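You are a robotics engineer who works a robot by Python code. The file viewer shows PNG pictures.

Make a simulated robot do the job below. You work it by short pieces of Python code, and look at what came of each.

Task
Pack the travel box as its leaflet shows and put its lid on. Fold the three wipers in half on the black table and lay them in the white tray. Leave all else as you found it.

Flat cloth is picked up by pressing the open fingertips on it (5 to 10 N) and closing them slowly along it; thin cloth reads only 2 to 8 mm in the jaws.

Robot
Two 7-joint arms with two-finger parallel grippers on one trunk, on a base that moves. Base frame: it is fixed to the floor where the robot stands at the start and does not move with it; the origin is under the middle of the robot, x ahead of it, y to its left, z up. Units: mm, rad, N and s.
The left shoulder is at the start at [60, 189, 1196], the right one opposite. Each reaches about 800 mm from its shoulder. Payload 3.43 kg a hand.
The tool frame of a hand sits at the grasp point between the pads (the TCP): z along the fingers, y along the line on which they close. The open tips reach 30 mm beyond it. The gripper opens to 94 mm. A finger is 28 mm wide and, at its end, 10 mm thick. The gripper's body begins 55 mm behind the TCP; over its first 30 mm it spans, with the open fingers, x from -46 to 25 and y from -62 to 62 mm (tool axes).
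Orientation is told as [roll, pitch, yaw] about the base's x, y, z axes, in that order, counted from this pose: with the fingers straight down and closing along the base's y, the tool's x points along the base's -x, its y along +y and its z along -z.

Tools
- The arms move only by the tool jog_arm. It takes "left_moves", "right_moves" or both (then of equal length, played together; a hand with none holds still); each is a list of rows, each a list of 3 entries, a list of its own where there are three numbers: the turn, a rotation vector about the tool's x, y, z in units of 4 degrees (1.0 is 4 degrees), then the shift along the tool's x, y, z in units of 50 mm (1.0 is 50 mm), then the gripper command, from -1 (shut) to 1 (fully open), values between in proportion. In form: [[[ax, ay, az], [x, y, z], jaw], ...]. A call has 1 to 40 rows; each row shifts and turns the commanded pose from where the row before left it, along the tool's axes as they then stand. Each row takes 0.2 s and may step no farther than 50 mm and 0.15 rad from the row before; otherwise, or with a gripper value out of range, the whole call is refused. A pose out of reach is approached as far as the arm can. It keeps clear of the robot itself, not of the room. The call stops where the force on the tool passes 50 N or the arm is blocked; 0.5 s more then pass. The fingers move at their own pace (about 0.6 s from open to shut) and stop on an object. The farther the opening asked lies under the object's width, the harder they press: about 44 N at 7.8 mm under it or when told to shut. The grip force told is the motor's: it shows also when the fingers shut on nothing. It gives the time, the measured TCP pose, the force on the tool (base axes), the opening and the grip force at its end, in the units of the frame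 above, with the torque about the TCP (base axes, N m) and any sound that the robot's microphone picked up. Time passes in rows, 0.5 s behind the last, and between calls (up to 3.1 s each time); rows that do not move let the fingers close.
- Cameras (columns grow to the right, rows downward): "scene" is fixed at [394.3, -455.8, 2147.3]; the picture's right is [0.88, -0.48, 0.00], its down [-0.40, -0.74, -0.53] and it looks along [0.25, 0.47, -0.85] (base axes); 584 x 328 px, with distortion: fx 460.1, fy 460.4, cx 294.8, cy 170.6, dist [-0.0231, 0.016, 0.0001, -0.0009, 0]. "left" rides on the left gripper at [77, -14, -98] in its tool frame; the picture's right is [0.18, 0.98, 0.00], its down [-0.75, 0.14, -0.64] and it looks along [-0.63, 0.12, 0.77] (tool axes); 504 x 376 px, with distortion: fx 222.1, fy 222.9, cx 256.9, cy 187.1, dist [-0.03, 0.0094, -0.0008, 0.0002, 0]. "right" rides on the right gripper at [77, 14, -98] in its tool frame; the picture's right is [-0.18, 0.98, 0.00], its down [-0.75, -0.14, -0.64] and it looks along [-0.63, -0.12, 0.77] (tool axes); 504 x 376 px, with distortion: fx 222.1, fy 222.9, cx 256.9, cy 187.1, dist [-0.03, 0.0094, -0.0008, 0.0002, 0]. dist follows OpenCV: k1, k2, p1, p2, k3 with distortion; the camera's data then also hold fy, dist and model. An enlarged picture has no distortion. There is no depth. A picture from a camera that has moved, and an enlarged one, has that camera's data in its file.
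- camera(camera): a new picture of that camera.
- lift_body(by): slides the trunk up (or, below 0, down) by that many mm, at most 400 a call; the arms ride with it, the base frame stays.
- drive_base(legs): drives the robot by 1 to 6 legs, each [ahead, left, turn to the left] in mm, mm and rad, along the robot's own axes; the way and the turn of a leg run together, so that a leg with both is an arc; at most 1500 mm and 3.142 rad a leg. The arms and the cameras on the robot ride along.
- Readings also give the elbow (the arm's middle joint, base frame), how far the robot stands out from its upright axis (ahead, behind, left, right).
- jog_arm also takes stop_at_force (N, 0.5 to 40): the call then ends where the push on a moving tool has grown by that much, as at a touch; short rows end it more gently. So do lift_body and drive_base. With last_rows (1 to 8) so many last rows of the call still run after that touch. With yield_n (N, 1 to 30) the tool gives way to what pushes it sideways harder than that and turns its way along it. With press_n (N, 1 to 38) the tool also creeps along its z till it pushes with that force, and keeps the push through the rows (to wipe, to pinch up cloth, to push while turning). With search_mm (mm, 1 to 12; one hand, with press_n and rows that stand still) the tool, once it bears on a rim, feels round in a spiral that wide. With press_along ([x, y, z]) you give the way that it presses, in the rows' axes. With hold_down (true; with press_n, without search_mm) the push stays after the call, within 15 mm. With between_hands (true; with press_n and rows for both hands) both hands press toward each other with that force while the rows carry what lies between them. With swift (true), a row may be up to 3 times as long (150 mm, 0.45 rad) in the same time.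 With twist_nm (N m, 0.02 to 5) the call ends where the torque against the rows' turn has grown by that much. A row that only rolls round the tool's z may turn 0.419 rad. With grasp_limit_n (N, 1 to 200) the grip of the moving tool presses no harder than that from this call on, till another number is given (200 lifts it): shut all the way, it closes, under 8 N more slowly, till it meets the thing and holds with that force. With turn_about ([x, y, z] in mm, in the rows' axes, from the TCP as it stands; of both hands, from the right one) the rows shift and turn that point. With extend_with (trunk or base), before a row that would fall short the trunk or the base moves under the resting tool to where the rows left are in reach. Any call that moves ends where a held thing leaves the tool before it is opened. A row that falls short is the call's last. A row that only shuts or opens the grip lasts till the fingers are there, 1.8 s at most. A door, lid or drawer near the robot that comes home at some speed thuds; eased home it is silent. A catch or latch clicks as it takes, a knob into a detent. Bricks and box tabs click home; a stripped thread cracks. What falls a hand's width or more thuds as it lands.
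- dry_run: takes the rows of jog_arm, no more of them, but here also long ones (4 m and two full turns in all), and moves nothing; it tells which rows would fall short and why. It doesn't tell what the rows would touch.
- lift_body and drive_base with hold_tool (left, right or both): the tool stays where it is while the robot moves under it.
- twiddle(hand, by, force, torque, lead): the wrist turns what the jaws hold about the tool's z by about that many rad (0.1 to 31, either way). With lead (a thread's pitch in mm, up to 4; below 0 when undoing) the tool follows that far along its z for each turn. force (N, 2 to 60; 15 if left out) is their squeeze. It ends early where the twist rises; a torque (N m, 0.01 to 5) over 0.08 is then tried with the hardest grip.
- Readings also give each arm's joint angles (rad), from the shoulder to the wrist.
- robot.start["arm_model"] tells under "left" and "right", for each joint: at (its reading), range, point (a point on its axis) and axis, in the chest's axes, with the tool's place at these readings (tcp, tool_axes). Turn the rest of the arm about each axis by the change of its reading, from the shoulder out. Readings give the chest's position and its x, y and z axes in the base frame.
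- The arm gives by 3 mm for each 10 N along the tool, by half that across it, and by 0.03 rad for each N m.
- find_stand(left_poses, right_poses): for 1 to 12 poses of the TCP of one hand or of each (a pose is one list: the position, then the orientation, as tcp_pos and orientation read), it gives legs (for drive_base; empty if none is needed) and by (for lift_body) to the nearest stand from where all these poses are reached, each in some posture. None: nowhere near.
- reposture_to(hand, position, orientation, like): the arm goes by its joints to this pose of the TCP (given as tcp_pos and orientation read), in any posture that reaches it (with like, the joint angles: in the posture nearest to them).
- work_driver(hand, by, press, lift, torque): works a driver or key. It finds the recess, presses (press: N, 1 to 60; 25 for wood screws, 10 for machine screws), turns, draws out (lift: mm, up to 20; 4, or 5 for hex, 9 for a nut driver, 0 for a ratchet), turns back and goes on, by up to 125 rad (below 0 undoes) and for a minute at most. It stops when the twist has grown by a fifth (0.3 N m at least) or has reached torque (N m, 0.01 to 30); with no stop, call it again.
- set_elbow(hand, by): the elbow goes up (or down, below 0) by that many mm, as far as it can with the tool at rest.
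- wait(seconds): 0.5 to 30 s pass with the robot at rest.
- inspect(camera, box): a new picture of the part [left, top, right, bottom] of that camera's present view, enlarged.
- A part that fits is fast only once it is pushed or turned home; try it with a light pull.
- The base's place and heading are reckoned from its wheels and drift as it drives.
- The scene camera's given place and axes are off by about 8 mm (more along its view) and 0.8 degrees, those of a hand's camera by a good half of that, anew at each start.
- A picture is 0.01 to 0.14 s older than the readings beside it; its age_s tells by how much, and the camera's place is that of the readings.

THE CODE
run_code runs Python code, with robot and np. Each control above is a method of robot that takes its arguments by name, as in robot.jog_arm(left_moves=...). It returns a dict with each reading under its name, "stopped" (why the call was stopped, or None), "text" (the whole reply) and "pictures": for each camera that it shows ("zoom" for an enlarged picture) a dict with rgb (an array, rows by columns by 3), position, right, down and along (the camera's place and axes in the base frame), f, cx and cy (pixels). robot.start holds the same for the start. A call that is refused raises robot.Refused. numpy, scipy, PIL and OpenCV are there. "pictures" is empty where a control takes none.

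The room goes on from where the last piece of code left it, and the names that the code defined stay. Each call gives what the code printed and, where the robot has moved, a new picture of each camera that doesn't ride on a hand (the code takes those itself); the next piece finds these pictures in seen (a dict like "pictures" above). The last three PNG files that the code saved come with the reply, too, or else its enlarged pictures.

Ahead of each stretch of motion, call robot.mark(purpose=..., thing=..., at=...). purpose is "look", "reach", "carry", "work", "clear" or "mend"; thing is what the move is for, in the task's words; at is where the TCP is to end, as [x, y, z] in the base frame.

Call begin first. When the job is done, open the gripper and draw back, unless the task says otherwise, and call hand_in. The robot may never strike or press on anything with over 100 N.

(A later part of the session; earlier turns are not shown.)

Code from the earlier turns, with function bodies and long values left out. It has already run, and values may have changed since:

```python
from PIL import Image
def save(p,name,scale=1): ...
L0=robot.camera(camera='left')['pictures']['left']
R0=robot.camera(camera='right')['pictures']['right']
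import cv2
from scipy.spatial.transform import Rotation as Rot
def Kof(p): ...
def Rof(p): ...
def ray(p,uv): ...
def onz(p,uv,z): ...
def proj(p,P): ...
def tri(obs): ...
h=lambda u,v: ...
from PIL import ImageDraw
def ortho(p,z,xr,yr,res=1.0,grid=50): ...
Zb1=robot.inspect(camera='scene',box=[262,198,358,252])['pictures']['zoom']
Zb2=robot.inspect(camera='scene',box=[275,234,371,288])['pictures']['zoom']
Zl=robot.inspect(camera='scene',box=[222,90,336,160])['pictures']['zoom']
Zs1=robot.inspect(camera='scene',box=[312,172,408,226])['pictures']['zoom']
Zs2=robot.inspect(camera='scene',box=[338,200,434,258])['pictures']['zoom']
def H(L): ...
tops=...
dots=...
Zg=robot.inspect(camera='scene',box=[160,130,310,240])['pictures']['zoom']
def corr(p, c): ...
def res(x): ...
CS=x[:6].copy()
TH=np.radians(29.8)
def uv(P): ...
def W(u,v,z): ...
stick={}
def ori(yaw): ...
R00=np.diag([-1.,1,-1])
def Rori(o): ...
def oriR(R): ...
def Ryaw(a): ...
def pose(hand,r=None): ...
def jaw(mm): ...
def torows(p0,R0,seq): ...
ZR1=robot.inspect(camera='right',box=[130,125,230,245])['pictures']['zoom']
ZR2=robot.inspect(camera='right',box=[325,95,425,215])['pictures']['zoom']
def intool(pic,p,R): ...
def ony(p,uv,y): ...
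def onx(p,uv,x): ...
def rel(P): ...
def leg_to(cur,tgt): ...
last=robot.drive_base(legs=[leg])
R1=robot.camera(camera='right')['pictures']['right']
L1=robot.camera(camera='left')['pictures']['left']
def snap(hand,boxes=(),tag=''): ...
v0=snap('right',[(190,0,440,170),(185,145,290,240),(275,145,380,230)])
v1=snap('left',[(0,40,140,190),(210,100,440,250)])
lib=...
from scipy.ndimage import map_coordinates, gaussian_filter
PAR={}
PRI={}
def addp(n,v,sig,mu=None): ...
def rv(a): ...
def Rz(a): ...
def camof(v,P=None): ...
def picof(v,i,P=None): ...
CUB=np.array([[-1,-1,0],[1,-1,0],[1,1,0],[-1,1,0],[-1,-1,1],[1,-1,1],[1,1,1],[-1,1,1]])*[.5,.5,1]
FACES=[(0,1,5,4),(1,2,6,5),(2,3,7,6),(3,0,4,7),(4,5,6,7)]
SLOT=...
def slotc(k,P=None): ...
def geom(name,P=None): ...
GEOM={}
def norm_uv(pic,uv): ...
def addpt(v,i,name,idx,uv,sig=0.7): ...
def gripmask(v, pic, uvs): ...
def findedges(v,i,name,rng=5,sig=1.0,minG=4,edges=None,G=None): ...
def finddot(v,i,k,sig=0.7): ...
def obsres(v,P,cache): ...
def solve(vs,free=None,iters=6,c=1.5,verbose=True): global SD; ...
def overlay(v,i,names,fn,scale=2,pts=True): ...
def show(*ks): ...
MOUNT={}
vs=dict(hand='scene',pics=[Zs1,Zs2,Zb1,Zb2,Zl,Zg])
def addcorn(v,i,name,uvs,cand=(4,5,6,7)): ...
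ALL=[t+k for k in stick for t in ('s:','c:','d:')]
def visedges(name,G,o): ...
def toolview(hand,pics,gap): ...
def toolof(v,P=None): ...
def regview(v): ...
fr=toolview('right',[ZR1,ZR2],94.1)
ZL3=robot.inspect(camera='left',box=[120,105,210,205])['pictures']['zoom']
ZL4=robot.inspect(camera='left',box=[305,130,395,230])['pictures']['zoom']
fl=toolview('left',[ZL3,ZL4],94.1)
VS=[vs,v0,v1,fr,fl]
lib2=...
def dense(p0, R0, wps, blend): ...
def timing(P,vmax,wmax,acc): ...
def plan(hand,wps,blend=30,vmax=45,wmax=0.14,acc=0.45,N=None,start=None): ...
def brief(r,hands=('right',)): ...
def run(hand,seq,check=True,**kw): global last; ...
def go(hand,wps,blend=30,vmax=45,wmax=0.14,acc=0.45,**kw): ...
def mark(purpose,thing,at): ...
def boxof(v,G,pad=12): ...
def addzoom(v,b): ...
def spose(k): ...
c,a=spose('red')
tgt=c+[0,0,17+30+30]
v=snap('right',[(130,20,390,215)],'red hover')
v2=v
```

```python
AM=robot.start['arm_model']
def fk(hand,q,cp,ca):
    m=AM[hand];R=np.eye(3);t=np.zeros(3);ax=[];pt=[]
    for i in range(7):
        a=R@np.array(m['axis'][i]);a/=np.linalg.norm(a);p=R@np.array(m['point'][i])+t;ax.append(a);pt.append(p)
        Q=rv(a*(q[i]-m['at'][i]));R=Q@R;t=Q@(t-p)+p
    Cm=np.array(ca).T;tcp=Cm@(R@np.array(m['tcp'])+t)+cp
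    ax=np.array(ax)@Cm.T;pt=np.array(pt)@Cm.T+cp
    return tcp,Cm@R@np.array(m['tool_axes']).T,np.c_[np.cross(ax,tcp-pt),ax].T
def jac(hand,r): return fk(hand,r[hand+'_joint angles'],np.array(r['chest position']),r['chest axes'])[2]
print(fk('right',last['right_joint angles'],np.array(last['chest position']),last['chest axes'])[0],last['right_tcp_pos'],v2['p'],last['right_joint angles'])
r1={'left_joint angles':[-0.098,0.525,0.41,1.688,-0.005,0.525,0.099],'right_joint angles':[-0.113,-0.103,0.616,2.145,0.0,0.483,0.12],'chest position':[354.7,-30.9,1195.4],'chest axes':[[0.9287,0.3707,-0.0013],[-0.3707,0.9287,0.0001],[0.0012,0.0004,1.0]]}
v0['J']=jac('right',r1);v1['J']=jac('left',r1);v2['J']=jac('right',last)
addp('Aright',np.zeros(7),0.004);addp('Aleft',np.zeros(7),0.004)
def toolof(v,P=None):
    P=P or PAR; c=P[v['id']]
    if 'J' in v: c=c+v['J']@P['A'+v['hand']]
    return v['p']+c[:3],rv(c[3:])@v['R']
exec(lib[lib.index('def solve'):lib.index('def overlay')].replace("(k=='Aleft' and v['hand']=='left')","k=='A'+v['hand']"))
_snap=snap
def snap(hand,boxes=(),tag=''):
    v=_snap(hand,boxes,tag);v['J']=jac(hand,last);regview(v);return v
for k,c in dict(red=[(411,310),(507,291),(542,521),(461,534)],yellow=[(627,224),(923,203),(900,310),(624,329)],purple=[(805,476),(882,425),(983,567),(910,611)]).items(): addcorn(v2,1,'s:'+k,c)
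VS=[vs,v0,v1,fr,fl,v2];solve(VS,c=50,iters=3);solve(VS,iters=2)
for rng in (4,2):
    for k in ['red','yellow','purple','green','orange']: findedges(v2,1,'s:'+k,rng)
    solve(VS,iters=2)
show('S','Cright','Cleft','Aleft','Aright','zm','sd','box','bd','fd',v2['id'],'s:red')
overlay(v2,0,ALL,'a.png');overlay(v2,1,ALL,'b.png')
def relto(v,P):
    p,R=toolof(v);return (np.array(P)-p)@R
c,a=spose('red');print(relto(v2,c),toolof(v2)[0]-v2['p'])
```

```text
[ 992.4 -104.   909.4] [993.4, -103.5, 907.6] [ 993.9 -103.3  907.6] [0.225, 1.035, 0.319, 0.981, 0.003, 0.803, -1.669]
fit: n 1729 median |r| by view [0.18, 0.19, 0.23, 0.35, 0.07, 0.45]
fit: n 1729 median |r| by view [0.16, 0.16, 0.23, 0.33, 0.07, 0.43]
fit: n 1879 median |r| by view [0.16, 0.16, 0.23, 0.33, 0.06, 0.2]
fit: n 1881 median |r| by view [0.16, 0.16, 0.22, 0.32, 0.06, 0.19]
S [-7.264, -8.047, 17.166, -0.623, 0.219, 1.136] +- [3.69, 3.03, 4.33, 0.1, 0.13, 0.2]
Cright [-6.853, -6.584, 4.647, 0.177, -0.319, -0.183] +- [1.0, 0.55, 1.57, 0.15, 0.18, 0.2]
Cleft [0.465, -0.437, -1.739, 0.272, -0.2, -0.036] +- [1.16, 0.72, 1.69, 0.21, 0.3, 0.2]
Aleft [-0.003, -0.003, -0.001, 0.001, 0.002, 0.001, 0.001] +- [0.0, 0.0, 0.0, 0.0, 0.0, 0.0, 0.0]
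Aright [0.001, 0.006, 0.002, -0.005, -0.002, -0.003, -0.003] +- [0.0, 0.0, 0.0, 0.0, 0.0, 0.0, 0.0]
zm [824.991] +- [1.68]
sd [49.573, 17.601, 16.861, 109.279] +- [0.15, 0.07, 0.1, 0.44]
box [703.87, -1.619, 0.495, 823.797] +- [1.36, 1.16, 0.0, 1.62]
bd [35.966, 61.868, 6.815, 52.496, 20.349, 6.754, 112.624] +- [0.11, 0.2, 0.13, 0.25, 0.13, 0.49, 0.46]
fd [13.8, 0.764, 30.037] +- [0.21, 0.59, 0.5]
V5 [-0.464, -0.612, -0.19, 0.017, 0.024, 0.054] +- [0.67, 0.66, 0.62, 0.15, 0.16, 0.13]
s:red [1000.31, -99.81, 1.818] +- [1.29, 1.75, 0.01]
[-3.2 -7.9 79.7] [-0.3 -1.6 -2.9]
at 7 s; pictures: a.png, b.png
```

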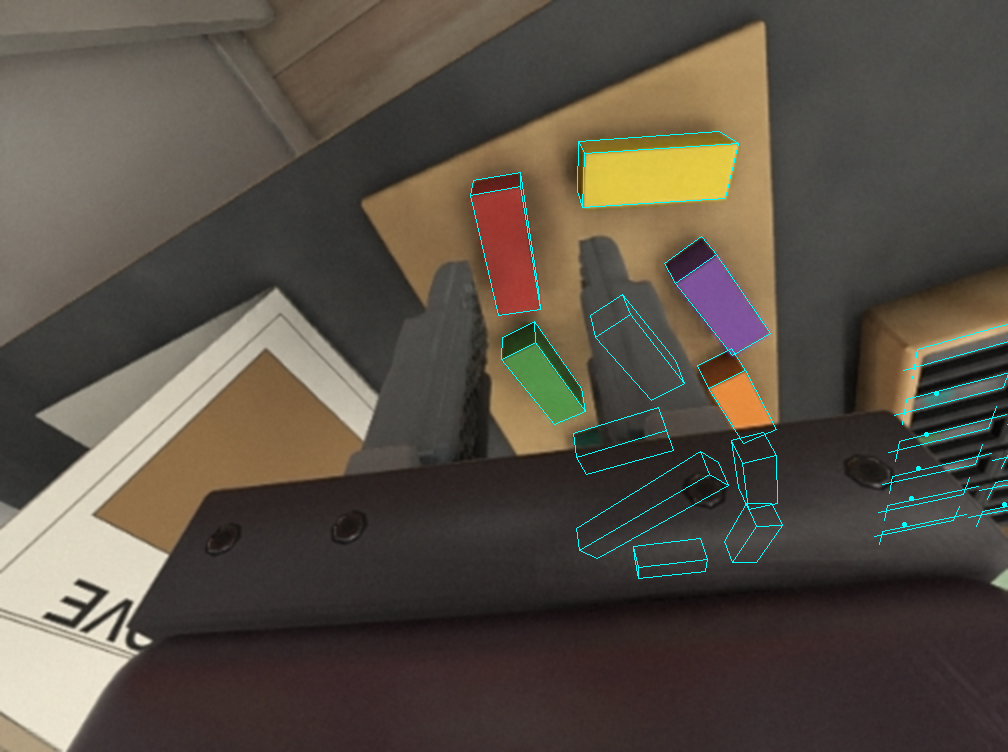

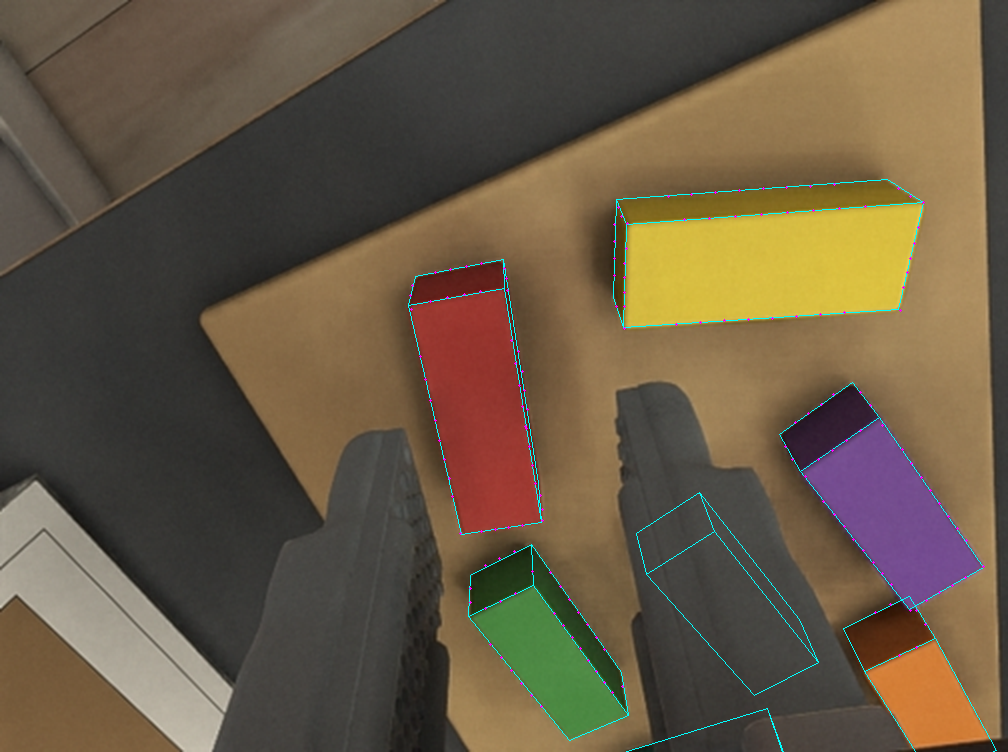

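```python
def told(v,p,R):
    pt,Rt=toolof(v);return np.array(p)-(pt-v['p_read']),(Rt@v['R_read'].T).T@R
GZ=38.0
c,a=spose('red');p,R=told(v2,c+[0,0,GZ],Ryaw(a));print(p,oriR(R))
robot.mark(purpose='reach',thing='red stick',at=[float(x) for x in p])
seq=plan('right',[(p+[0,0,22],R,jaw(32)),(p,R,jaw(32))],blend=10,vmax=20,acc=0.5)
run('right',seq)
v3=snap('right',[(180,60,340,200)],'red down')
for rng in (5,2):
    for k in ['red','yellow','purple']: findedges(v3,1,'s:'+k,rng);findedges(v3,0,'s:'+k,3)
    solve(VS+[v3],iters=2)
VS.append(v3)
c,a=spose('red');print(relto(v3,c));show('Cright','zm','sd')
overlay(v3,1,ALL,'a.png')
```

```text
[1000.1  -98.4  865.9] [-0.  -0.   1.8]
t=7.8 stopped=None
 right [999.6 -97.9 866. ] [-0.003, 0.003, 1.813] F[-0.2  0.   0.1] M[0.0, -0.01, 0.0] gap 31.7 grip 0.1 right joints allow a turn about the tool's z of: [4.538, -1.222]
fit: n 2027 median |r| by view [0.16, 0.16, 0.22, 0.33, 0.06, 0.2, 0.45]
fit: n 2049 median |r| by view [0.15, 0.16, 0.21, 0.32, 0.06, 0.18, 0.22]
[ 0.2 -0.7 38.1]
Cright [-7.082, -6.704, 4.664, 0.136, -0.244, -0.201] +- [0.95, 0.53, 1.55, 0.14, 0.16, 0.2]
zm [824.675] +- [1.6]
sd [49.609, 17.613, 16.857, 109.296] +- [0.14, 0.06, 0.09, 0.42]
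at 8 s; pictures: scene, a.png
```

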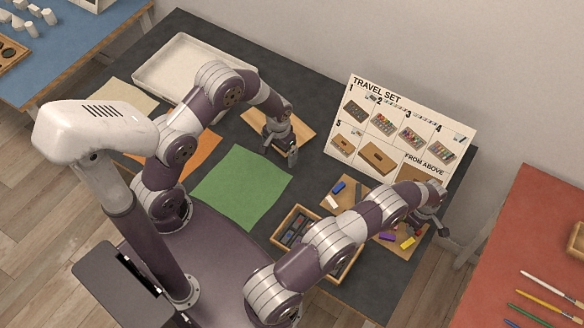

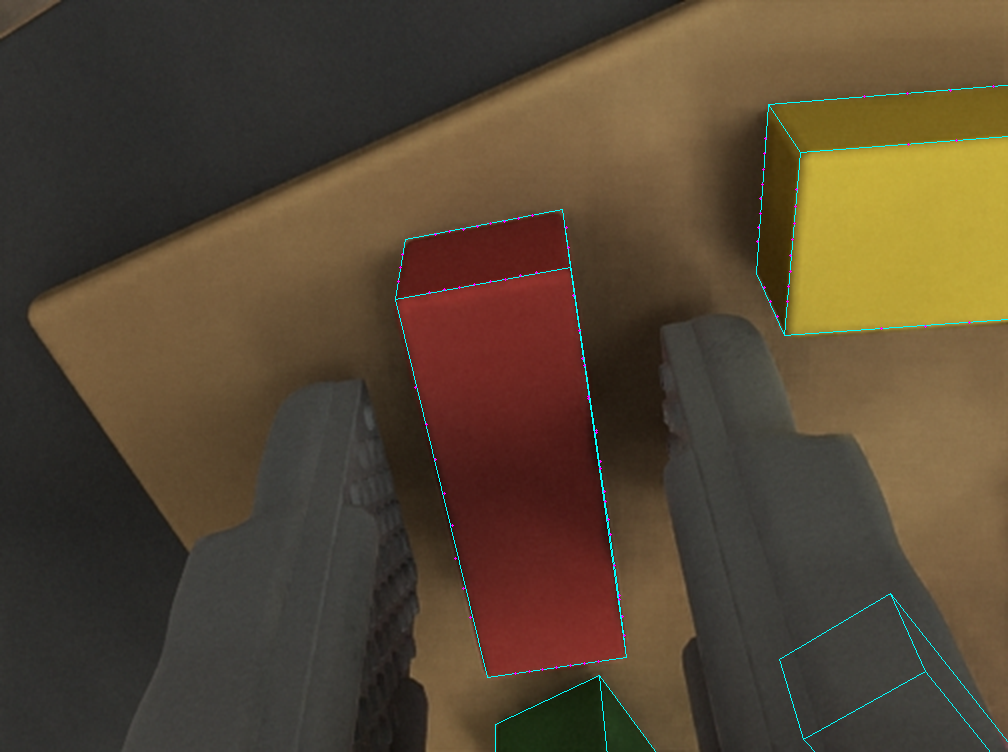

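```python
def close(hand,limit=18,n=1):
    p,R=pose(hand);return run(hand,[(p,R,-1)]*n,check=False,grasp_limit_n=limit)
close('right')
print(last['right_finger_gap'])
assert 12<last['right_finger_gap']<20
def ik(hand,p,R,r=None):
    r=r or last;q=np.array(r[hand+'_joint angles'],float);cp=np.array(r['chest position']);ca=r['chest axes']
    for it in range(60):
        t,Q,J=fk(hand,q,cp,ca);e=np.r_[p-t,Rot.from_matrix(R@Q.T).as_rotvec()*200];J2=J*np.array([1,1,1,200,200,200])[:,None]
        dq=J2.T@np.linalg.solve(J2@J2.T+25*np.eye(6),e);q=q+dq*min(1,0.2/(np.abs(dq).max()+1e-9))
    return q,J
def told_far(hand,p,R):
    q,J=ik(hand,p,R);c=J@PAR['A'+hand];return np.array(p)-c[:3],rv(c[3:]).T@R
p0,R0_=pose('right');s=slotc('red');p,R=told_far('right',s+[0,0,GZ+22],Ryaw(PAR['box'][2]))
mark('carry','red stick',p-[0,0,22])
go('right',[(p0+[0,0,62],R0_,-1),(p+[0,0,40],R,-1),(p,R,-1)],blend=[40,28])
v4=snap('right',[(190,40,340,200),(110,0,400,215)],'red slot')
overlay(v4,2,[t+k for k in stick for t in ('c:','d:')],'a.png');save(v4['pics'][1],'b.png',2)
```

```text
t=9.0 stopped=None
 right [999.8 -97.8 866.4] [0.002, 0.002, 1.813] F[-0.4 -0.7  0.9] M[0.01, -0.01, 0.0] gap 17.2 grip 16.0 right joints allow a turn about the tool's z of: [4.538, -1.222]
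17.2
t=12.7 stopped=None
 right [687.5  93.1 885.1] [-0.001, -0.002, 0.496] F[ 0.2 -0.1 -0.2] M[0.02, 0.03, 0.0] gap 17.0 grip 16.4 right joints allow a turn about the tool's z of: [2.443, -3.316]
at 13 s; pictures: scene, a.png, b.png
```

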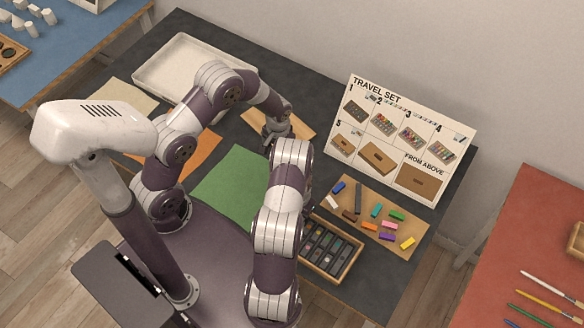

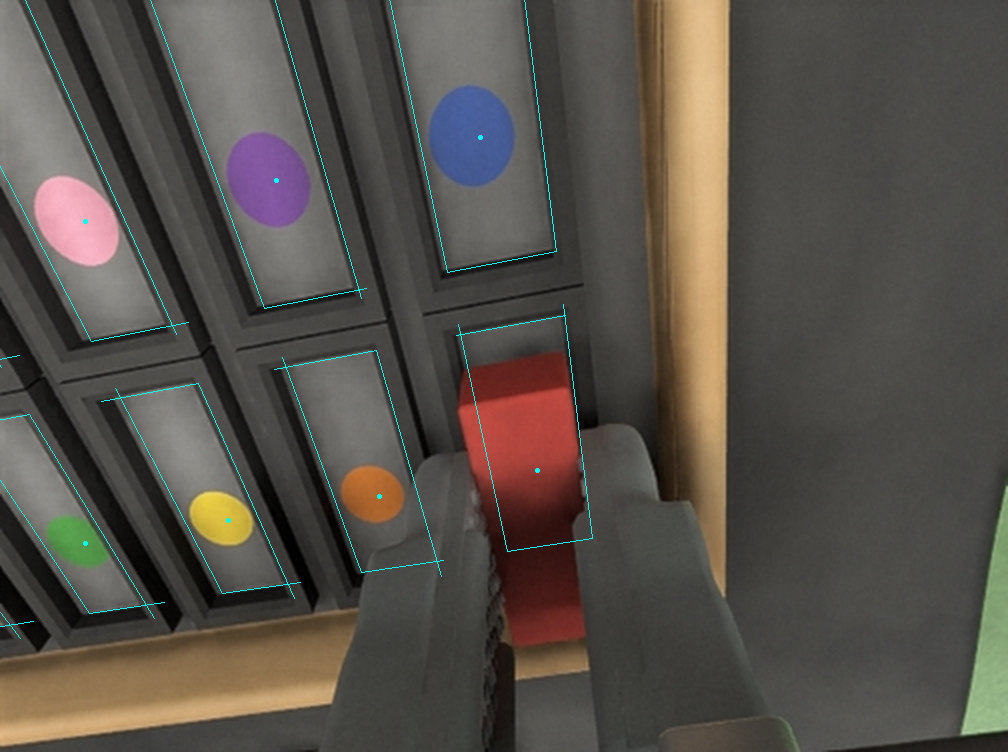

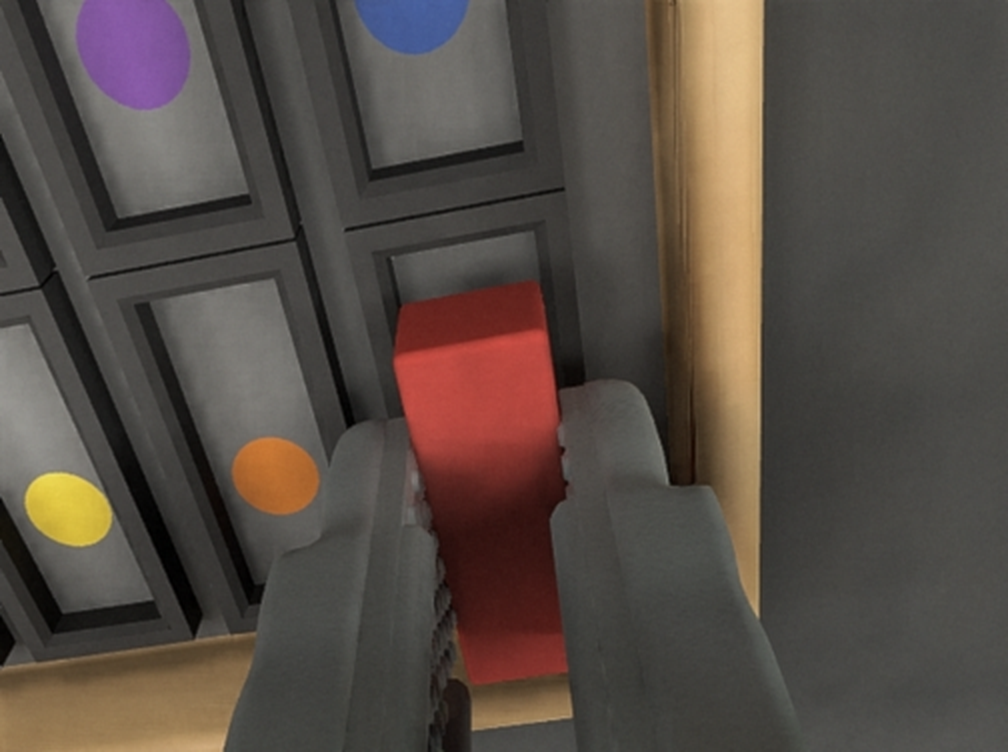

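```python
addp('dz',[0.6],1)
_geom=geom
def geom(name,P=None):
    P=P or PAR
    if name[:2]=='d:': return (slotc(name[2:],P)+Rz(P['box'][2])@np.array([P['bd'][2],0,P['dz'][0]]))[None]
    if name[:2]=='h:':
        s=P[name];d=P['sd'];k=name.split(':')[1]
        return (CUB*[d[3] if k=='black' else d[0],d[1],d[2]])@(rv([0,s[4],0])@Rz(s[3])@R00).T+s[:3]
    return _geom(name,P)
def finddot(v,i,k,sig=0.7):
    pic=picof(v,i);X=geom('d:'+k)[0];res=0.25;g=np.arange(-11,11.01,res);A,Bm=np.meshgrid(g,g);Rb=Rz(PAR['box'][2])
    if (X-pic['position'])@pic['along']<20: return
    for it in range(2):
        P=X+A.reshape(-1,1)*Rb[:,0]+Bm.reshape(-1,1)*Rb[:,1];q=proj(pic,P)
        Hh,Ww=pic['rgb'].shape[:2]
        if q.min()<0 or q[:,0].max()>Ww-1 or q[:,1].max()>Hh-1: return
        im=cv2.remap(pic['rgb'],q[:,0].reshape(A.shape).astype(np.float32),q[:,1].reshape(A.shape).astype(np.float32),cv2.INTER_LINEAR).astype(np.float32)
        im=gaussian_filter(im,(1,1,0));c=np.median(im[np.hypot(A,Bm)<2],0);bg=np.median(im[(np.abs(Bm)<3)&(A<-9.5)],0)
        if np.linalg.norm(c-bg)<20: return
        m=(np.linalg.norm(im-c,axis=2)<0.5*np.linalg.norm(c-bg)).astype(np.uint8)
        n,lab=cv2.connectedComponents(m);m=lab==lab[len(g)//2,len(g)//2]
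        X=X+A[m].mean()*Rb[:,0]+Bm[m].mean()*Rb[:,1]
    ar=m.sum()*res*res; ev=np.linalg.eigvalsh(np.cov(A[m],Bm[m]))
    if not(125<ar<215 and ev[1]/ev[0]<1.10): return
    addpt(v,i,'d:'+k,[0],[proj(pic,X)],sig); return ar
for k in stick:
    for v,i in [(vs,2),(vs,3),(v0,1)]: finddot(v,i,k)
print([(k,finddot(v4,2,k),finddot(v4,0,k)) for k in stick if k!='red'])
VS.append(v4);solve(VS,iters=3)
for rng in (3,2):
    for k in ['blue','purple','pink','orange','yellow','green']: findedges(v4,2,'c:'+k,rng,minG=3)
    solve(VS,iters=2)
def heldfit(v,i,k,x0=0):
    t=dict(hand=v['hand'],pics=v['pics'],gap=v['gap']-4,obs={},id=fr['id'],p=np.zeros(3),R=np.eye(3),tool=True)
    addp('h:'+k,[x0,0,GZ,0,0],[3,.7,1.5,.02,.03])
    for rng in (8,4,2):
        findedges(t,i,'h:'+k,rng,edges=[(0,3),(4,7),(5,6),(4,5),(6,7),(0,4),(3,7)]);solve([t],free=['h:'+k],iters=3,verbose=False)
    return t
t=heldfit(v4,1,'red');show('h:red')
show('S','Cright','Aright','zm','sd','box','bd','dz',v4['id'])
print(relto(v4,slotc('red')),oriR(toolof(v4)[1])*1000,PAR['box'][2]*1000)
overlay(v4,2,[t_+k for k in stick for t_ in ('c:','d:')],'a.png');overlay(t,1,['h:red'],'b.png')
# top of the lead-in: seam between the rows and the outer corners
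pic=picof(v4,1);Rb=Rz(PAR['box'][2])
for z in (7,8,9,10): print(z,(onz(pic,H([(346,230),(564,189),(371,251),(546,220),(362,200),(535,165)]),PAR['box'][3]+z)-slotc('red'))@Rb[:,:2].round(3).tolist() if 0 else ((onz(pic,H([(346,230),(564,189),(371,251),(546,220),(362,200),(535,165)]),PAR['box'][3]+z)-slotc('red'))@Rb)[:,:2].round(1).tolist())
```

```text
[('blue', np.float64(154.375), np.float64(147.1875)), ('white', None, None), ('brown', None, np.float64(149.625)), ('black', None, None), ('teal', None, None), ('green', None, None), ('pink', None, None), ('orange', None, None), ('purple', None, None), ('yellow', np.float64(146.8125), None)]
fit: n 2057 median |r| by view [0.16, 0.14, 0.21, 0.33, 0.08, 0.18, 0.22, 0.45]
fit: n 2164 median |r| by view [0.16, 0.14, 0.22, 0.33, 0.08, 0.18, 0.21, 0.14]
fit: n 2164 median |r| by view [0.16, 0.14, 0.21, 0.33, 0.08, 0.18, 0.22, 0.06]
h:red [-0.167, 0.055, 38.728, -0.0, -0.009] +- [0.28, 0.3, 0.66, 0.01, 0.01]
S [-5.513, -8.137, 16.236, -0.619, 0.222, 1.21] +- [-0.0, -0.0, 0.0, -0.0, 0.0, 0.0]
Cright [-7.381, -6.967, 5.202, 0.052, -0.251, -0.23] +- [-0.0, -0.0, 0.0, 0.0, -0.0, -0.0]
Aright [0.001, 0.007, 0.001, -0.006, -0.004, -0.003, -0.003] +- [0.0, 0.0, 0.0, -0.0, -0.0, -0.0, -0.0]
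zm [824.831] +- [0.0]
sd [49.577, 17.603, 16.842, 109.213] +- [0.0, 0.0, 0.0, 0.0]
box [704.662, -1.584, 0.497, 824.319] +- [0.0, -0.0, 0.0, 0.0]
bd [35.935, 61.799, 7.111, 52.215, 20.223, 6.102, 112.283] +- [0.0, 0.0, 0.0, 0.0, 0.0, 0.0, 0.0]
dz [-0.929] +- [-0.0]
V7 [0.054, 0.172, -0.298, 0.09, -0.038, 0.052] +- [0.0, 0.0, -0.0, 0.0, -0.0, 0.0]
[ 0.5 -1.2 58.4] [ -0.7  -4.4 502.2] 496.50322292779276
7 [[-30.6, -14.3], [-30.6, 14.7], [-27.4, -11.6], [-27.3, 11.9], [-33.9, -11.3], [-34.1, 11.4]]
8 [[-30.9, -14.1], [-30.9, 14.7], [-27.7, -11.5], [-27.6, 11.9], [-34.1, -11.2], [-34.3, 11.4]]
9 [[-31.2, -14.0], [-31.2, 14.6], [-28.0, -11.4], [-27.9, 11.9], [-34.4, -11.0], [-34.6, 11.3]]
10 [[-31.4, -13.8], [-31.4, 14.6], [-28.3, -11.2], [-28.2, 11.9], [-34.6, -10.9], [-34.8, 11.3]]
at 13 s; pictures: a.png, b.png
```

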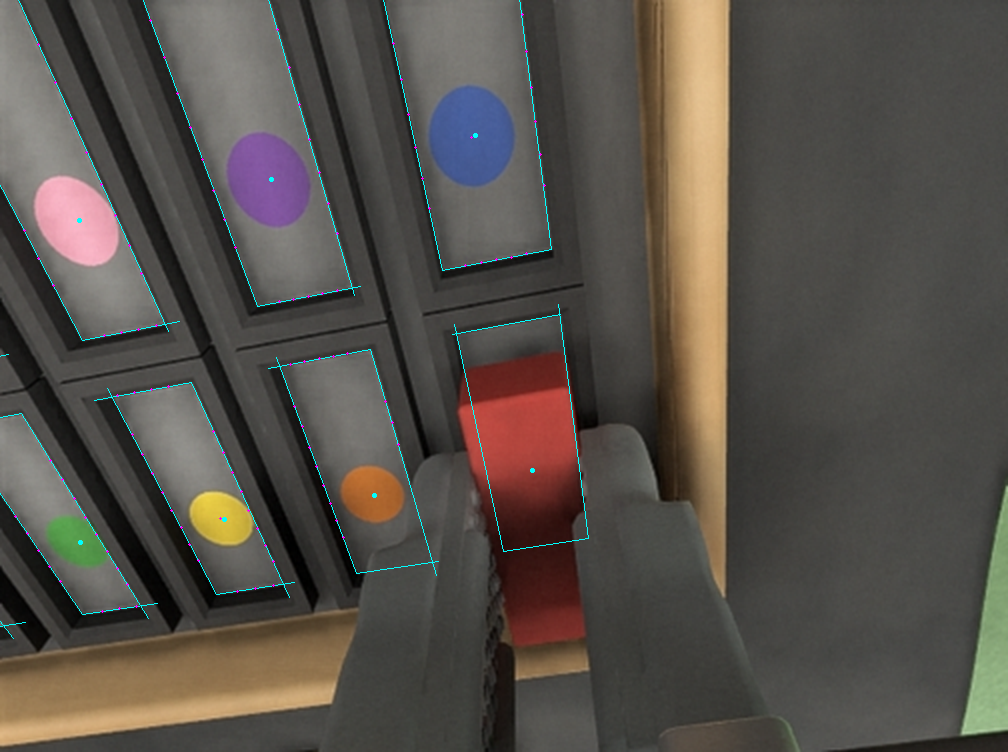

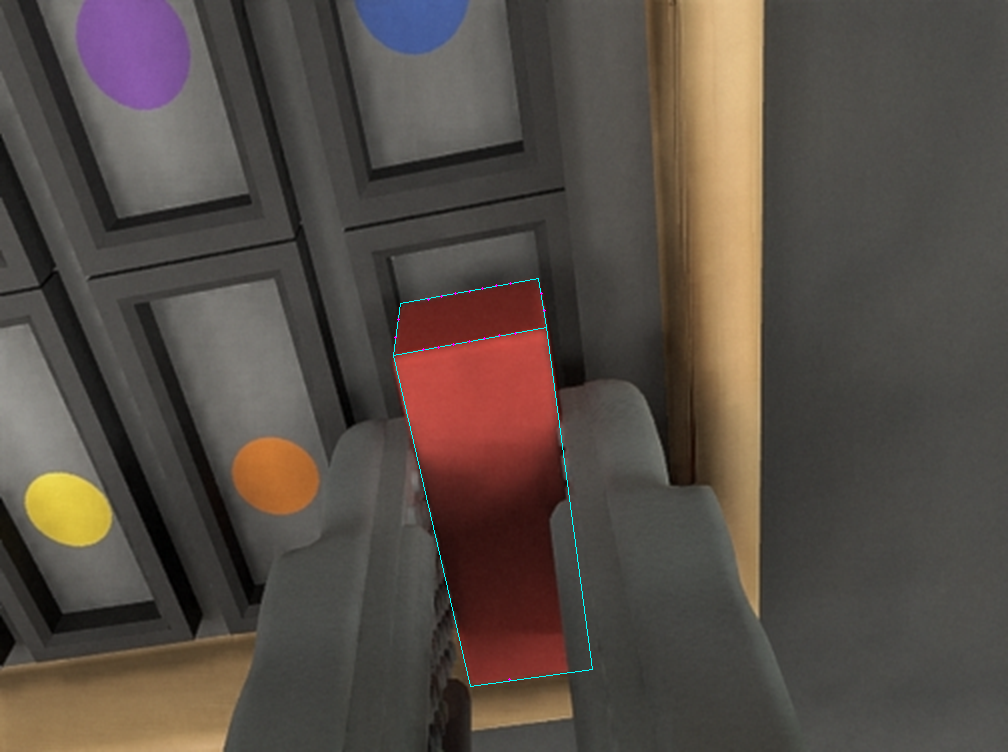

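```python
def lower(v,k,over=1.0):
    hs=PAR['h:'+k];Rt=Ryaw(PAR['box'][2]+hs[3]*0)
    p,R=told(v,slotc(k)-Rt@hs[:3],Rt);print('aim',p,np.round(oriR(R),3).tolist())
    p0,_=pose('right');hh=p0[2]-p[2]
    seq=[(p+[0,0,max(hh-5,12)],R,-1),(p+[0,0,11],R,-1),(p+[0,0,7],R,-1),(p+[0,0,3.5],R,-1),(p+[0,0,1],R,-1),(p+[0,0,-over],R,-1)]
    run('right',seq,stop_at_force=4)
    return p,R
p,R=lower(v4,'red')
v5=snap('right',[(190,40,340,200),(110,0,400,215)],'red in')
overlay(v5,2,[t_+k for k in stick for t_ in ('c:','d:')],'a.png');save(v5['pics'][1],'b.png',2)
```

```text
aim [687.7  91.8 865.5] [-0.0, 0.002, 0.49]
t=14.6 stopped=stopped in row 6 (right hand): the force on the tool changed by as much as was asked; the commanded pose now lies on the row's line, as far along as the tool got
 right [688.3  91.  866. ] [-0.002, 0.0, 0.487] F[-0.5  0.6 -0.2] M[0.01, 0.01, 0.01] gap 17.0 grip 15.6 right joints allow a turn about the tool's z of: [2.443, -3.316] stopped in row 6 (right hand): the force on the tool changed by as much as was asked; the commanded pose now lies on the row's line, as far along as the tool got
at 15 s; pictures: scene, a.png, b.png
```

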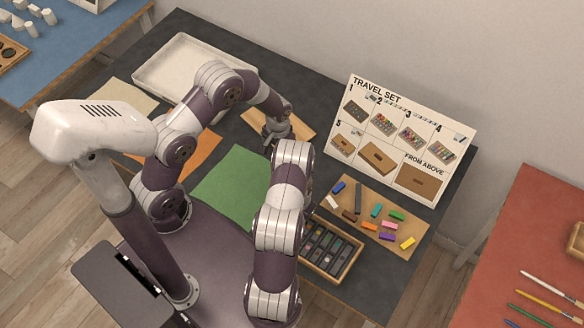

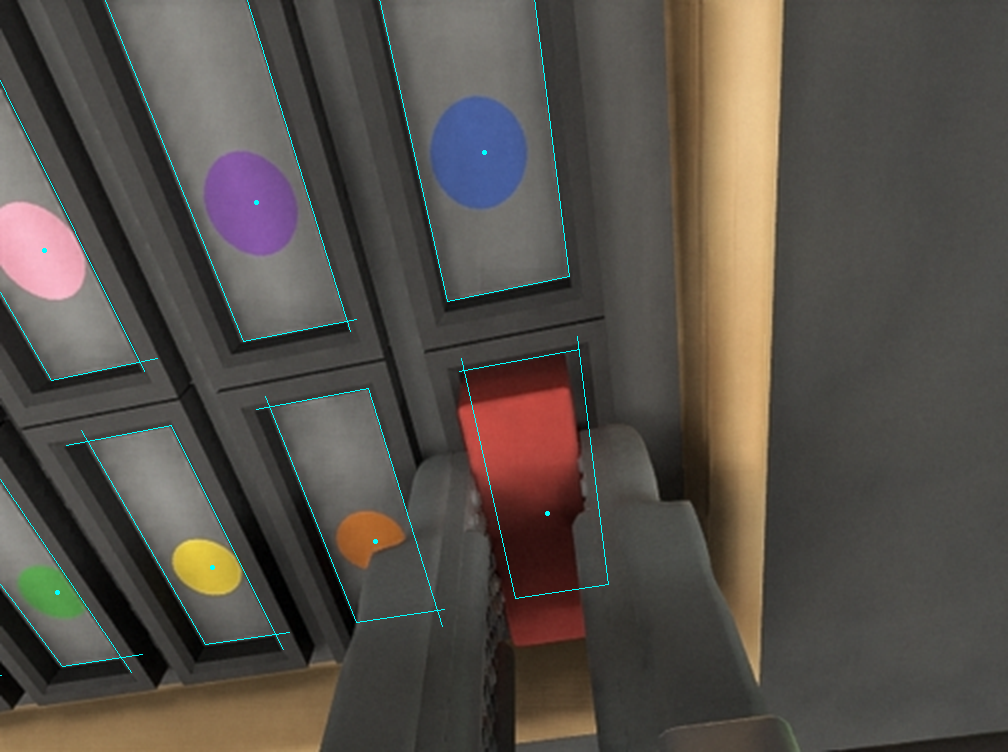

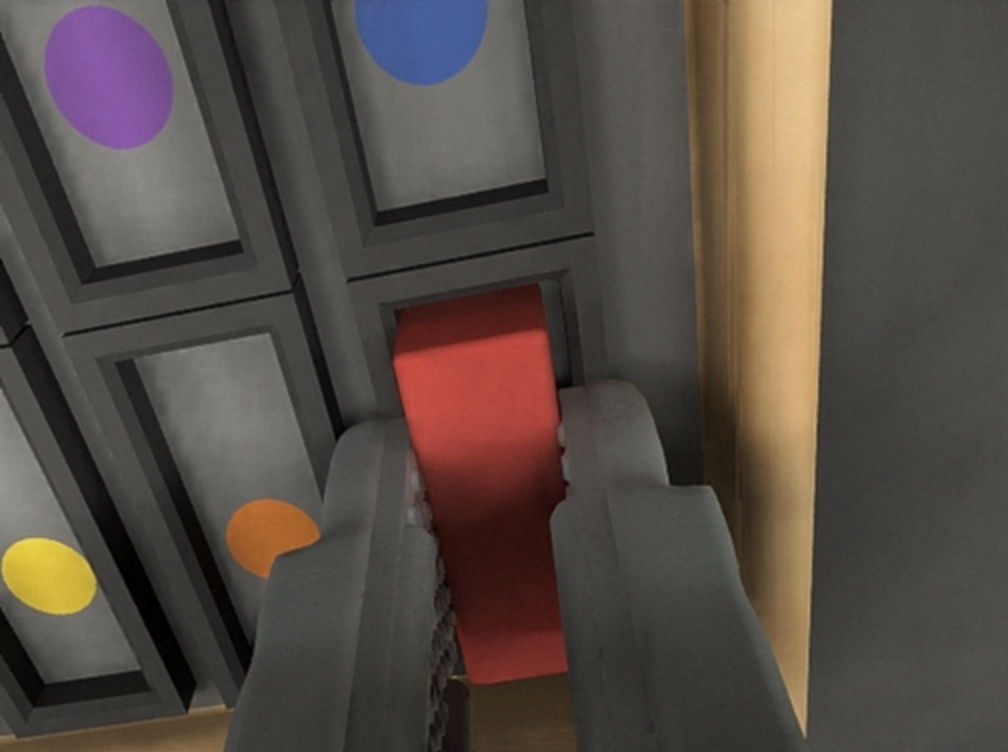

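```python
onmat=set(stick)-{'red'};placed={'red'}
for rng in (4,2):
    for k in ['blue','purple','pink','orange','yellow','green']: findedges(v5,2,'c:'+k,rng,minG=3)
    solve(VS+[v5],iters=2,verbose=False)
VS.append(v5);print('in slot',relto(v5,slotc('red')),PAR['h:red'][:3])
OFF={k:0 for k in stick}
def gpose(k):
    c,a=spose(k);R=Ryaw(a);return c+[0,0,GZ+0.5]-R[:,0]*OFF[k],R
def to_stick(k,prev,og=32):
    p0,R0_=pose('right');mark('clear',prev+' stick',p0+[0,0,30])
    run('right',[(p0,R0_,jaw(24))],check=False)
    assert last['right_finger_gap']>21
    p,R=told_far('right',*gpose(k));mark('reach',k+' stick',p)
    p0,R0_=pose('right')
    seq=plan('right',[(p0+[0,0,55],R0_,jaw(24)),(p+[0,0,52],R,jaw(og)),(p+[0,0,22],R,jaw(og))],blend=[25,25])
    seq=[(a,b,jaw(24) if (a[2]<p0[2]+25 and i<4) else j) for i,(a,b,j) in enumerate(seq)]
    run('right',seq)
    v=snap('right',[(170,30,360,205)],k+' hover');PRI[v['id']][1][:3]=1.0
    for rng in (6,3,2):
        for kk in onmat:
            findedges(v,1,'s:'+kk,rng)
            if rng<6: findedges(v,0,'s:'+kk,2)
        solve([v],free=[v['id']],iters=3,verbose=False)
    VS.append(v);solve(VS,iters=2,verbose=False)
    r=obsres(v,PAR,{});print('hover fit',len(r),np.median(np.abs(r)).round(2),'stick in tool',relto(v,spose(k)[0]),'yaw err',round(oriR(toolof(v)[1])[2]-spose(k)[1],3))
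    overlay(v,1,['s:'+kk for kk in onmat],'a.png');return v
vh=to_stick('orange','red')
Zc=robot.inspect(camera='scene',box=[262,195,375,290])['pictures']['zoom'];save(Zc,'b.png',2)
```

```text
in slot [ 0.1  1.1 39.4] [ 0.  0. 38.]
t=15.2 stopped=None
 right [688.6  90.9 866.3] [-0.002, 0.0, 0.487] F[0.1 0.1 0.3] M[-0.01, 0.01, 0.0] gap 24.1 grip 0.0 right joints allow a turn about the tool's z of: [2.443, -3.316]
t=18.2 stopped=None
 right [877.3 -28.2 886.5] [-0.004, 0.005, -0.853] F[0.1 0.2 0.4] M[-0.02, 0.02, 0.0] gap 32.1 grip 0.1 right joints allow a turn about the tool's z of: [1.745, -4.189]
hover fit 209 0.2 stick in tool [ 0.2  0.8 58.8] yaw err 0.001
at 18 s; pictures: scene, a.png, b.png
```

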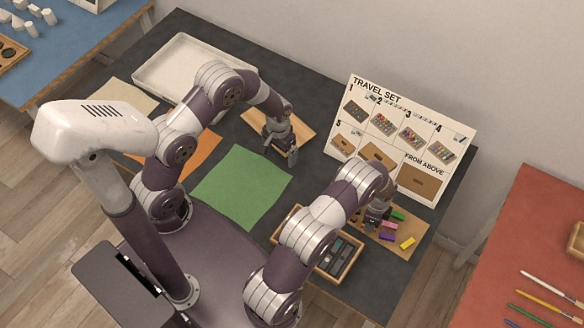

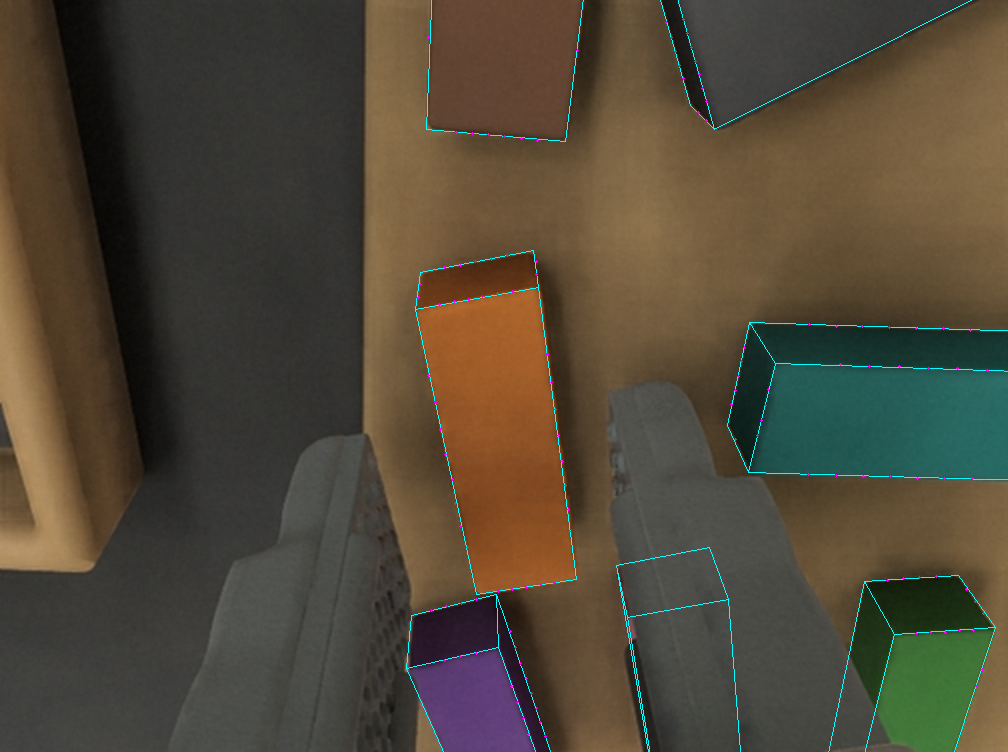

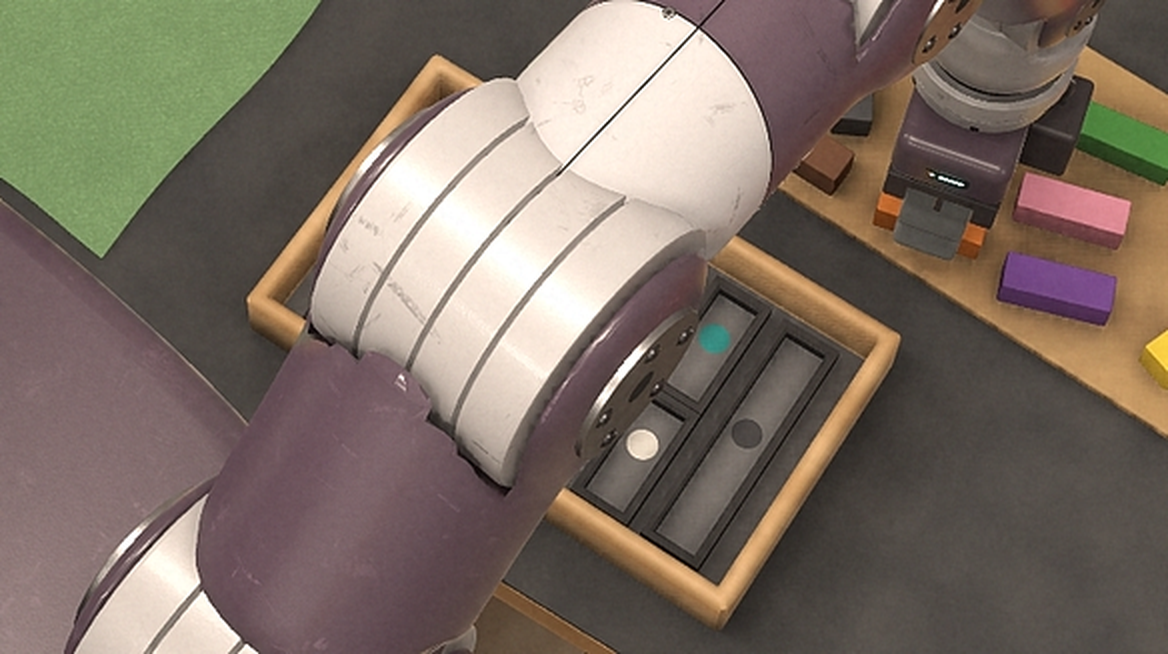

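```python
def grip_carry(v,k,og=32):
    p,R=told(v,*gpose(k));p0,_=pose('right');assert np.linalg.norm((p-p0)[:2])<5
    mark('reach',k+' stick',p)
    run('right',[(p+[0,0,13],R,jaw(og)),(p+[0,0,4],R,jaw(og)),(p,R,jaw(og)),(p,R,-1)],grasp_limit_n=18)
    assert 14.5<last['right_finger_gap']<19.5 and not last['stopped']
    onmat.discard(k)
    p0,R0_=pose('right');Rt=Ryaw(PAR['box'][2]);p,R=told_far('right',slotc(k)-Rt[:,0]*OFF[k]+[0,0,GZ+0.5+20],Rt)
    mark('carry',k+' stick',p-[0,0,20])
    go('right',[(p0+[0,0,62],R0_,-1),(p+[0,0,42],R,-1),(p,R,-1)],blend=[31,24])
    assert 14.5<last['right_finger_gap']<19.5 and not last['stopped']
    v=snap('right',[(190,40,340,200) if k!='black' else (160,0,370,215),(110,0,400,215)],k+' slot');PRI[v['id']][1][:3]=1.0
    free=[kk for kk in stick if kk not in placed and kk!=k]
    for rng in (5,3,2):
        for kk in free:
            findedges(v,2,'c:'+kk,rng,minG=3)
            if rng<5: findedges(v,0,'c:'+kk,2,minG=3)
        for kk in placed:
            if 'in:'+kk not in PAR: addp('in:'+kk,[0,0,0],[.8,.8,.02])
            findedges(v,2,'in:'+kk,rng,edges=[(4,5),(5,6),(6,7),(4,7)])
        solve([v],free=[v['id']]+['in:'+kk for kk in placed],iters=3,verbose=False)
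    VS.append(v);solve(VS,iters=2,verbose=False)
    t=heldfit(v,1,k,OFF[k]);r=obsres(v,PAR,{})
    print('slot fit',len(r),np.median(np.abs(r)).round(2),'slot in tool',relto(v,slotc(k)),'held',PAR['h:'+k].round(3).tolist(),'yaw err',round(oriR(toolof(v)[1])[2]-PAR['box'][2],3))
    print({kk:PAR['in:'+kk].round(2).tolist() for kk in placed})
    overlay(v,2,['c:'+kk for kk in free+[k]]+['in:'+kk for kk in placed],'b.png');overlay(t,1,['h:'+k],'c.png')
    return v
vq=grip_carry(vh,'orange')
```

```text
t=20.6 stopped=None
 right [877.7 -26.8 865.9] [0.002, 0.004, -0.852] F[ 0.2 -0.1  0.1] M[0.01, 0.03, 0.0] gap 17.0 grip 16.2 right joints allow a turn about the tool's z of: [1.745, -4.189]
t=23.8 stopped=None
 right [704.8  60.8 884.1] [-0.004, 0.002, 0.487] F[ 0.1 -0.1  0. ] M[0.03, 0.02, 0.0] gap 17.0 grip 15.9 right joints allow a turn about the tool's z of: [2.618, -3.316]
slot fit 279 0.1 slot in tool [ 0.2  0.  57.4] held [-0.131, 0.14, 38.296, 0.001, -0.007] yaw err -0.003
{'red': [0.18, -1.0, 0.0]}
at 24 s; pictures: scene, b.png, c.png
```

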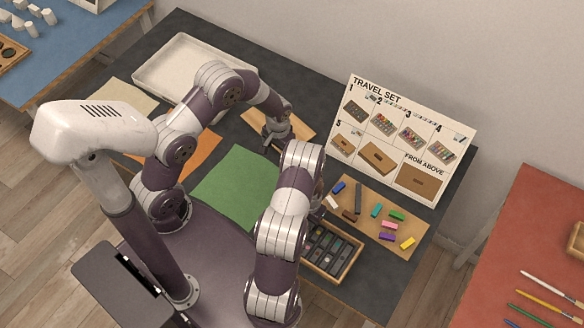

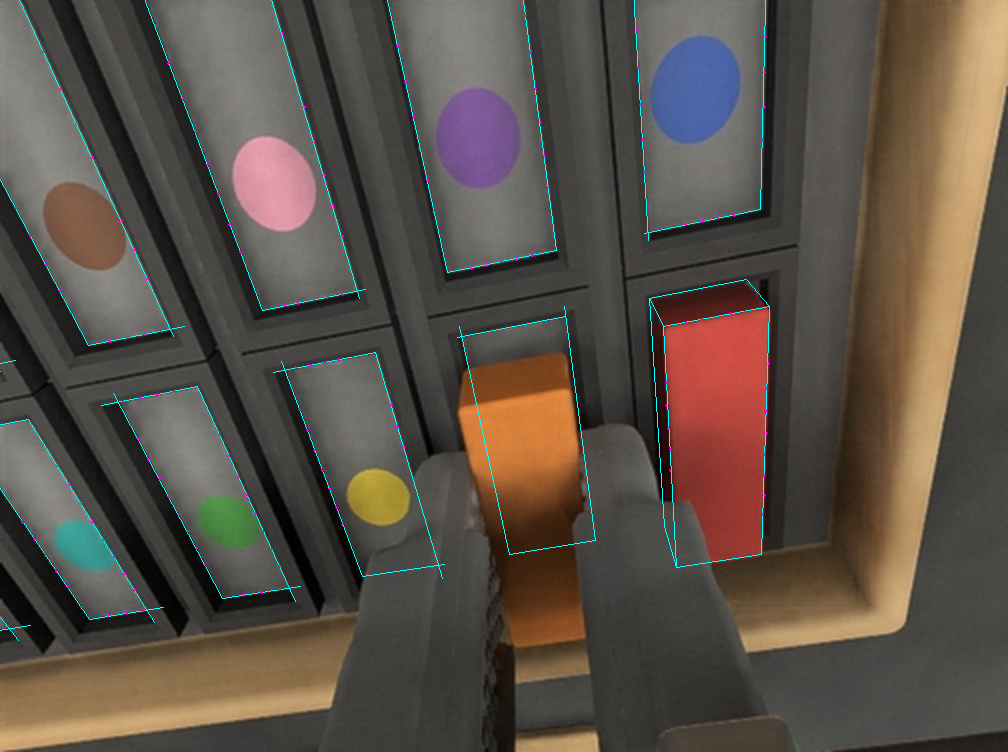

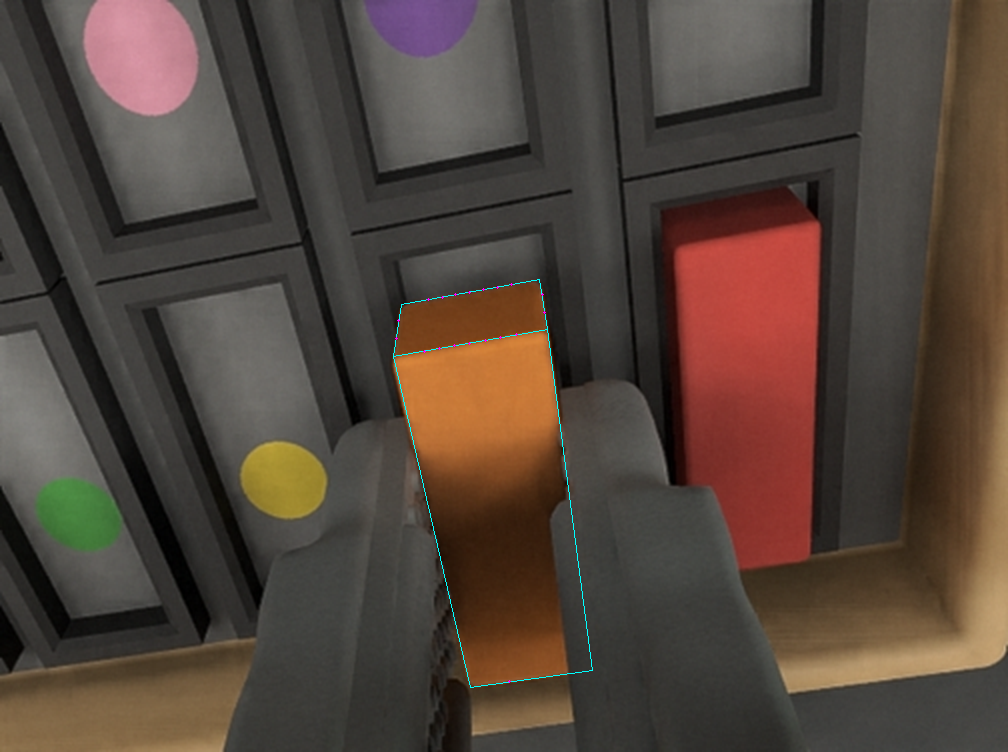

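```python
def put(v,k):
    p,R=lower(v,k);dz=last['right_tcp_pos'][2]-p[2];print(k,'height over aim',round(dz,1))
    assert dz<2.6
    placed.add(k)
put(vq,'orange')
vh=to_stick('yellow','orange');vq=grip_carry(vh,'yellow');put(vq,'yellow')
vh=to_stick('green','yellow')
```

```text
aim [704.6  60.3 865. ] [-0.001, 0.001, 0.49]
t=25.7 stopped=stopped in row 6 (right hand): the force on the tool changed by as much as was asked; the commanded pose now lies on the row's line, as far along as the tool got
 right [705.2  60.4 866. ] [-0.004, 0.002, 0.487] F[-0.1  0.2  0.2] M[-0.03, 0.0, 0.01] gap 17.0 grip 16.3 right joints allow a turn about the tool's z of: [2.618, -3.316] stopped in row 6 (right hand): the force on the tool changed by as much as was asked; the commanded pose now lies on the row's line, as far along as the tool got
orange height over aim 1.0
t=26.3 stopped=None
 right [704.8  60.4 866.4] [-0.004, 0.004, 0.487] F[0.2 0.2 0.4] M[-0.02, 0.03, 0.01] gap 24.1 grip 0.0 right joints allow a turn about the tool's z of: [2.618, -3.316]
t=29.5 stopped=None
 right [ 952.7 -131.   886.4] [0.011, 0.0, 0.143] F[0.5 0.2 0.1] M[-0.02, 0.08, 0.0] gap 32.1 grip 0.0 right joints allow a turn about the tool's z of: [2.967, -2.967]
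hover fit 228 0.2 stick in tool [ 0.2 -0.8 58.8] yaw err 0.007
t=31.5 stopped=None
 right [ 951.9 -131.   866.1] [0.0, 0.005, 0.134] F[0.2 0.5 1. ] M[0.01, -0.01, 0.01] gap 17.2 grip 16.7 right joints allow a turn about the tool's z of: [2.967, -2.967]
t=34.8 stopped=None
 right [722.4  28.9 884.4] [-0.001, -0.002, 0.49] F[0.  0.  0.1] M[0.0, 0.0, 0.0] gap 17.0 grip 16.2 right joints allow a turn about the tool's z of: [2.618, -3.142]
slot fit 279 0.12 slot in tool [ 0.8  0.2 57.2] held [-0.035, 0.132, 38.331, 0.0, -0.011] yaw err -0.0
{'red': [0.21, -1.01, 0.0], 'orange': [0.0, -0.14, 0.0]}
aim [721.8  28.6 865.5] [0.001, 0.001, 0.49]
t=36.8 stopped=stopped in row 6 (right hand): the force on the tool changed by as much as was asked; the commanded pose now lies on the row's line, as far along as the tool got
 right [722.3  27.9 866.2] [0.0, -0.002, 0.49] F[-0.3  0.7  0.1] M[0.03, 0.02, -0.01] gap 17.0 grip 15.9 right joints allow a turn about the tool's z of: [2.793, -3.142] stopped in row 6 (right hand): the force on the tool changed by as much as was asked; the commanded pose now lies on the row's line, as far along as the tool got
yellow height over aim 0.7
t=37.4 stopped=None
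 right [721.4  27.9 866.2] [0.0, -0.002, 0.49] F[0.1 0.  0.3] M[0.0, 0.01, 0.0] gap 24.1 grip 0.0 right joints allow a turn about the tool's z of: [2.793, -3.142]
t=40.6 stopped=None
 right [979.2 -34.8 887. ] [-0.004, 0.003, -0.942] F[0.1 0.1 0.4] M[-0.01, 0.01, 0.0] gap 32.1 grip 0.0 right joints allow a turn about the tool's z of: [1.745, -4.189]
hover fit 189 0.22 stick in tool [ 0.4 -0.2 59.3] yaw err 0.004
at 41 s; pictures: scene, b.png, c.png, a.png
```

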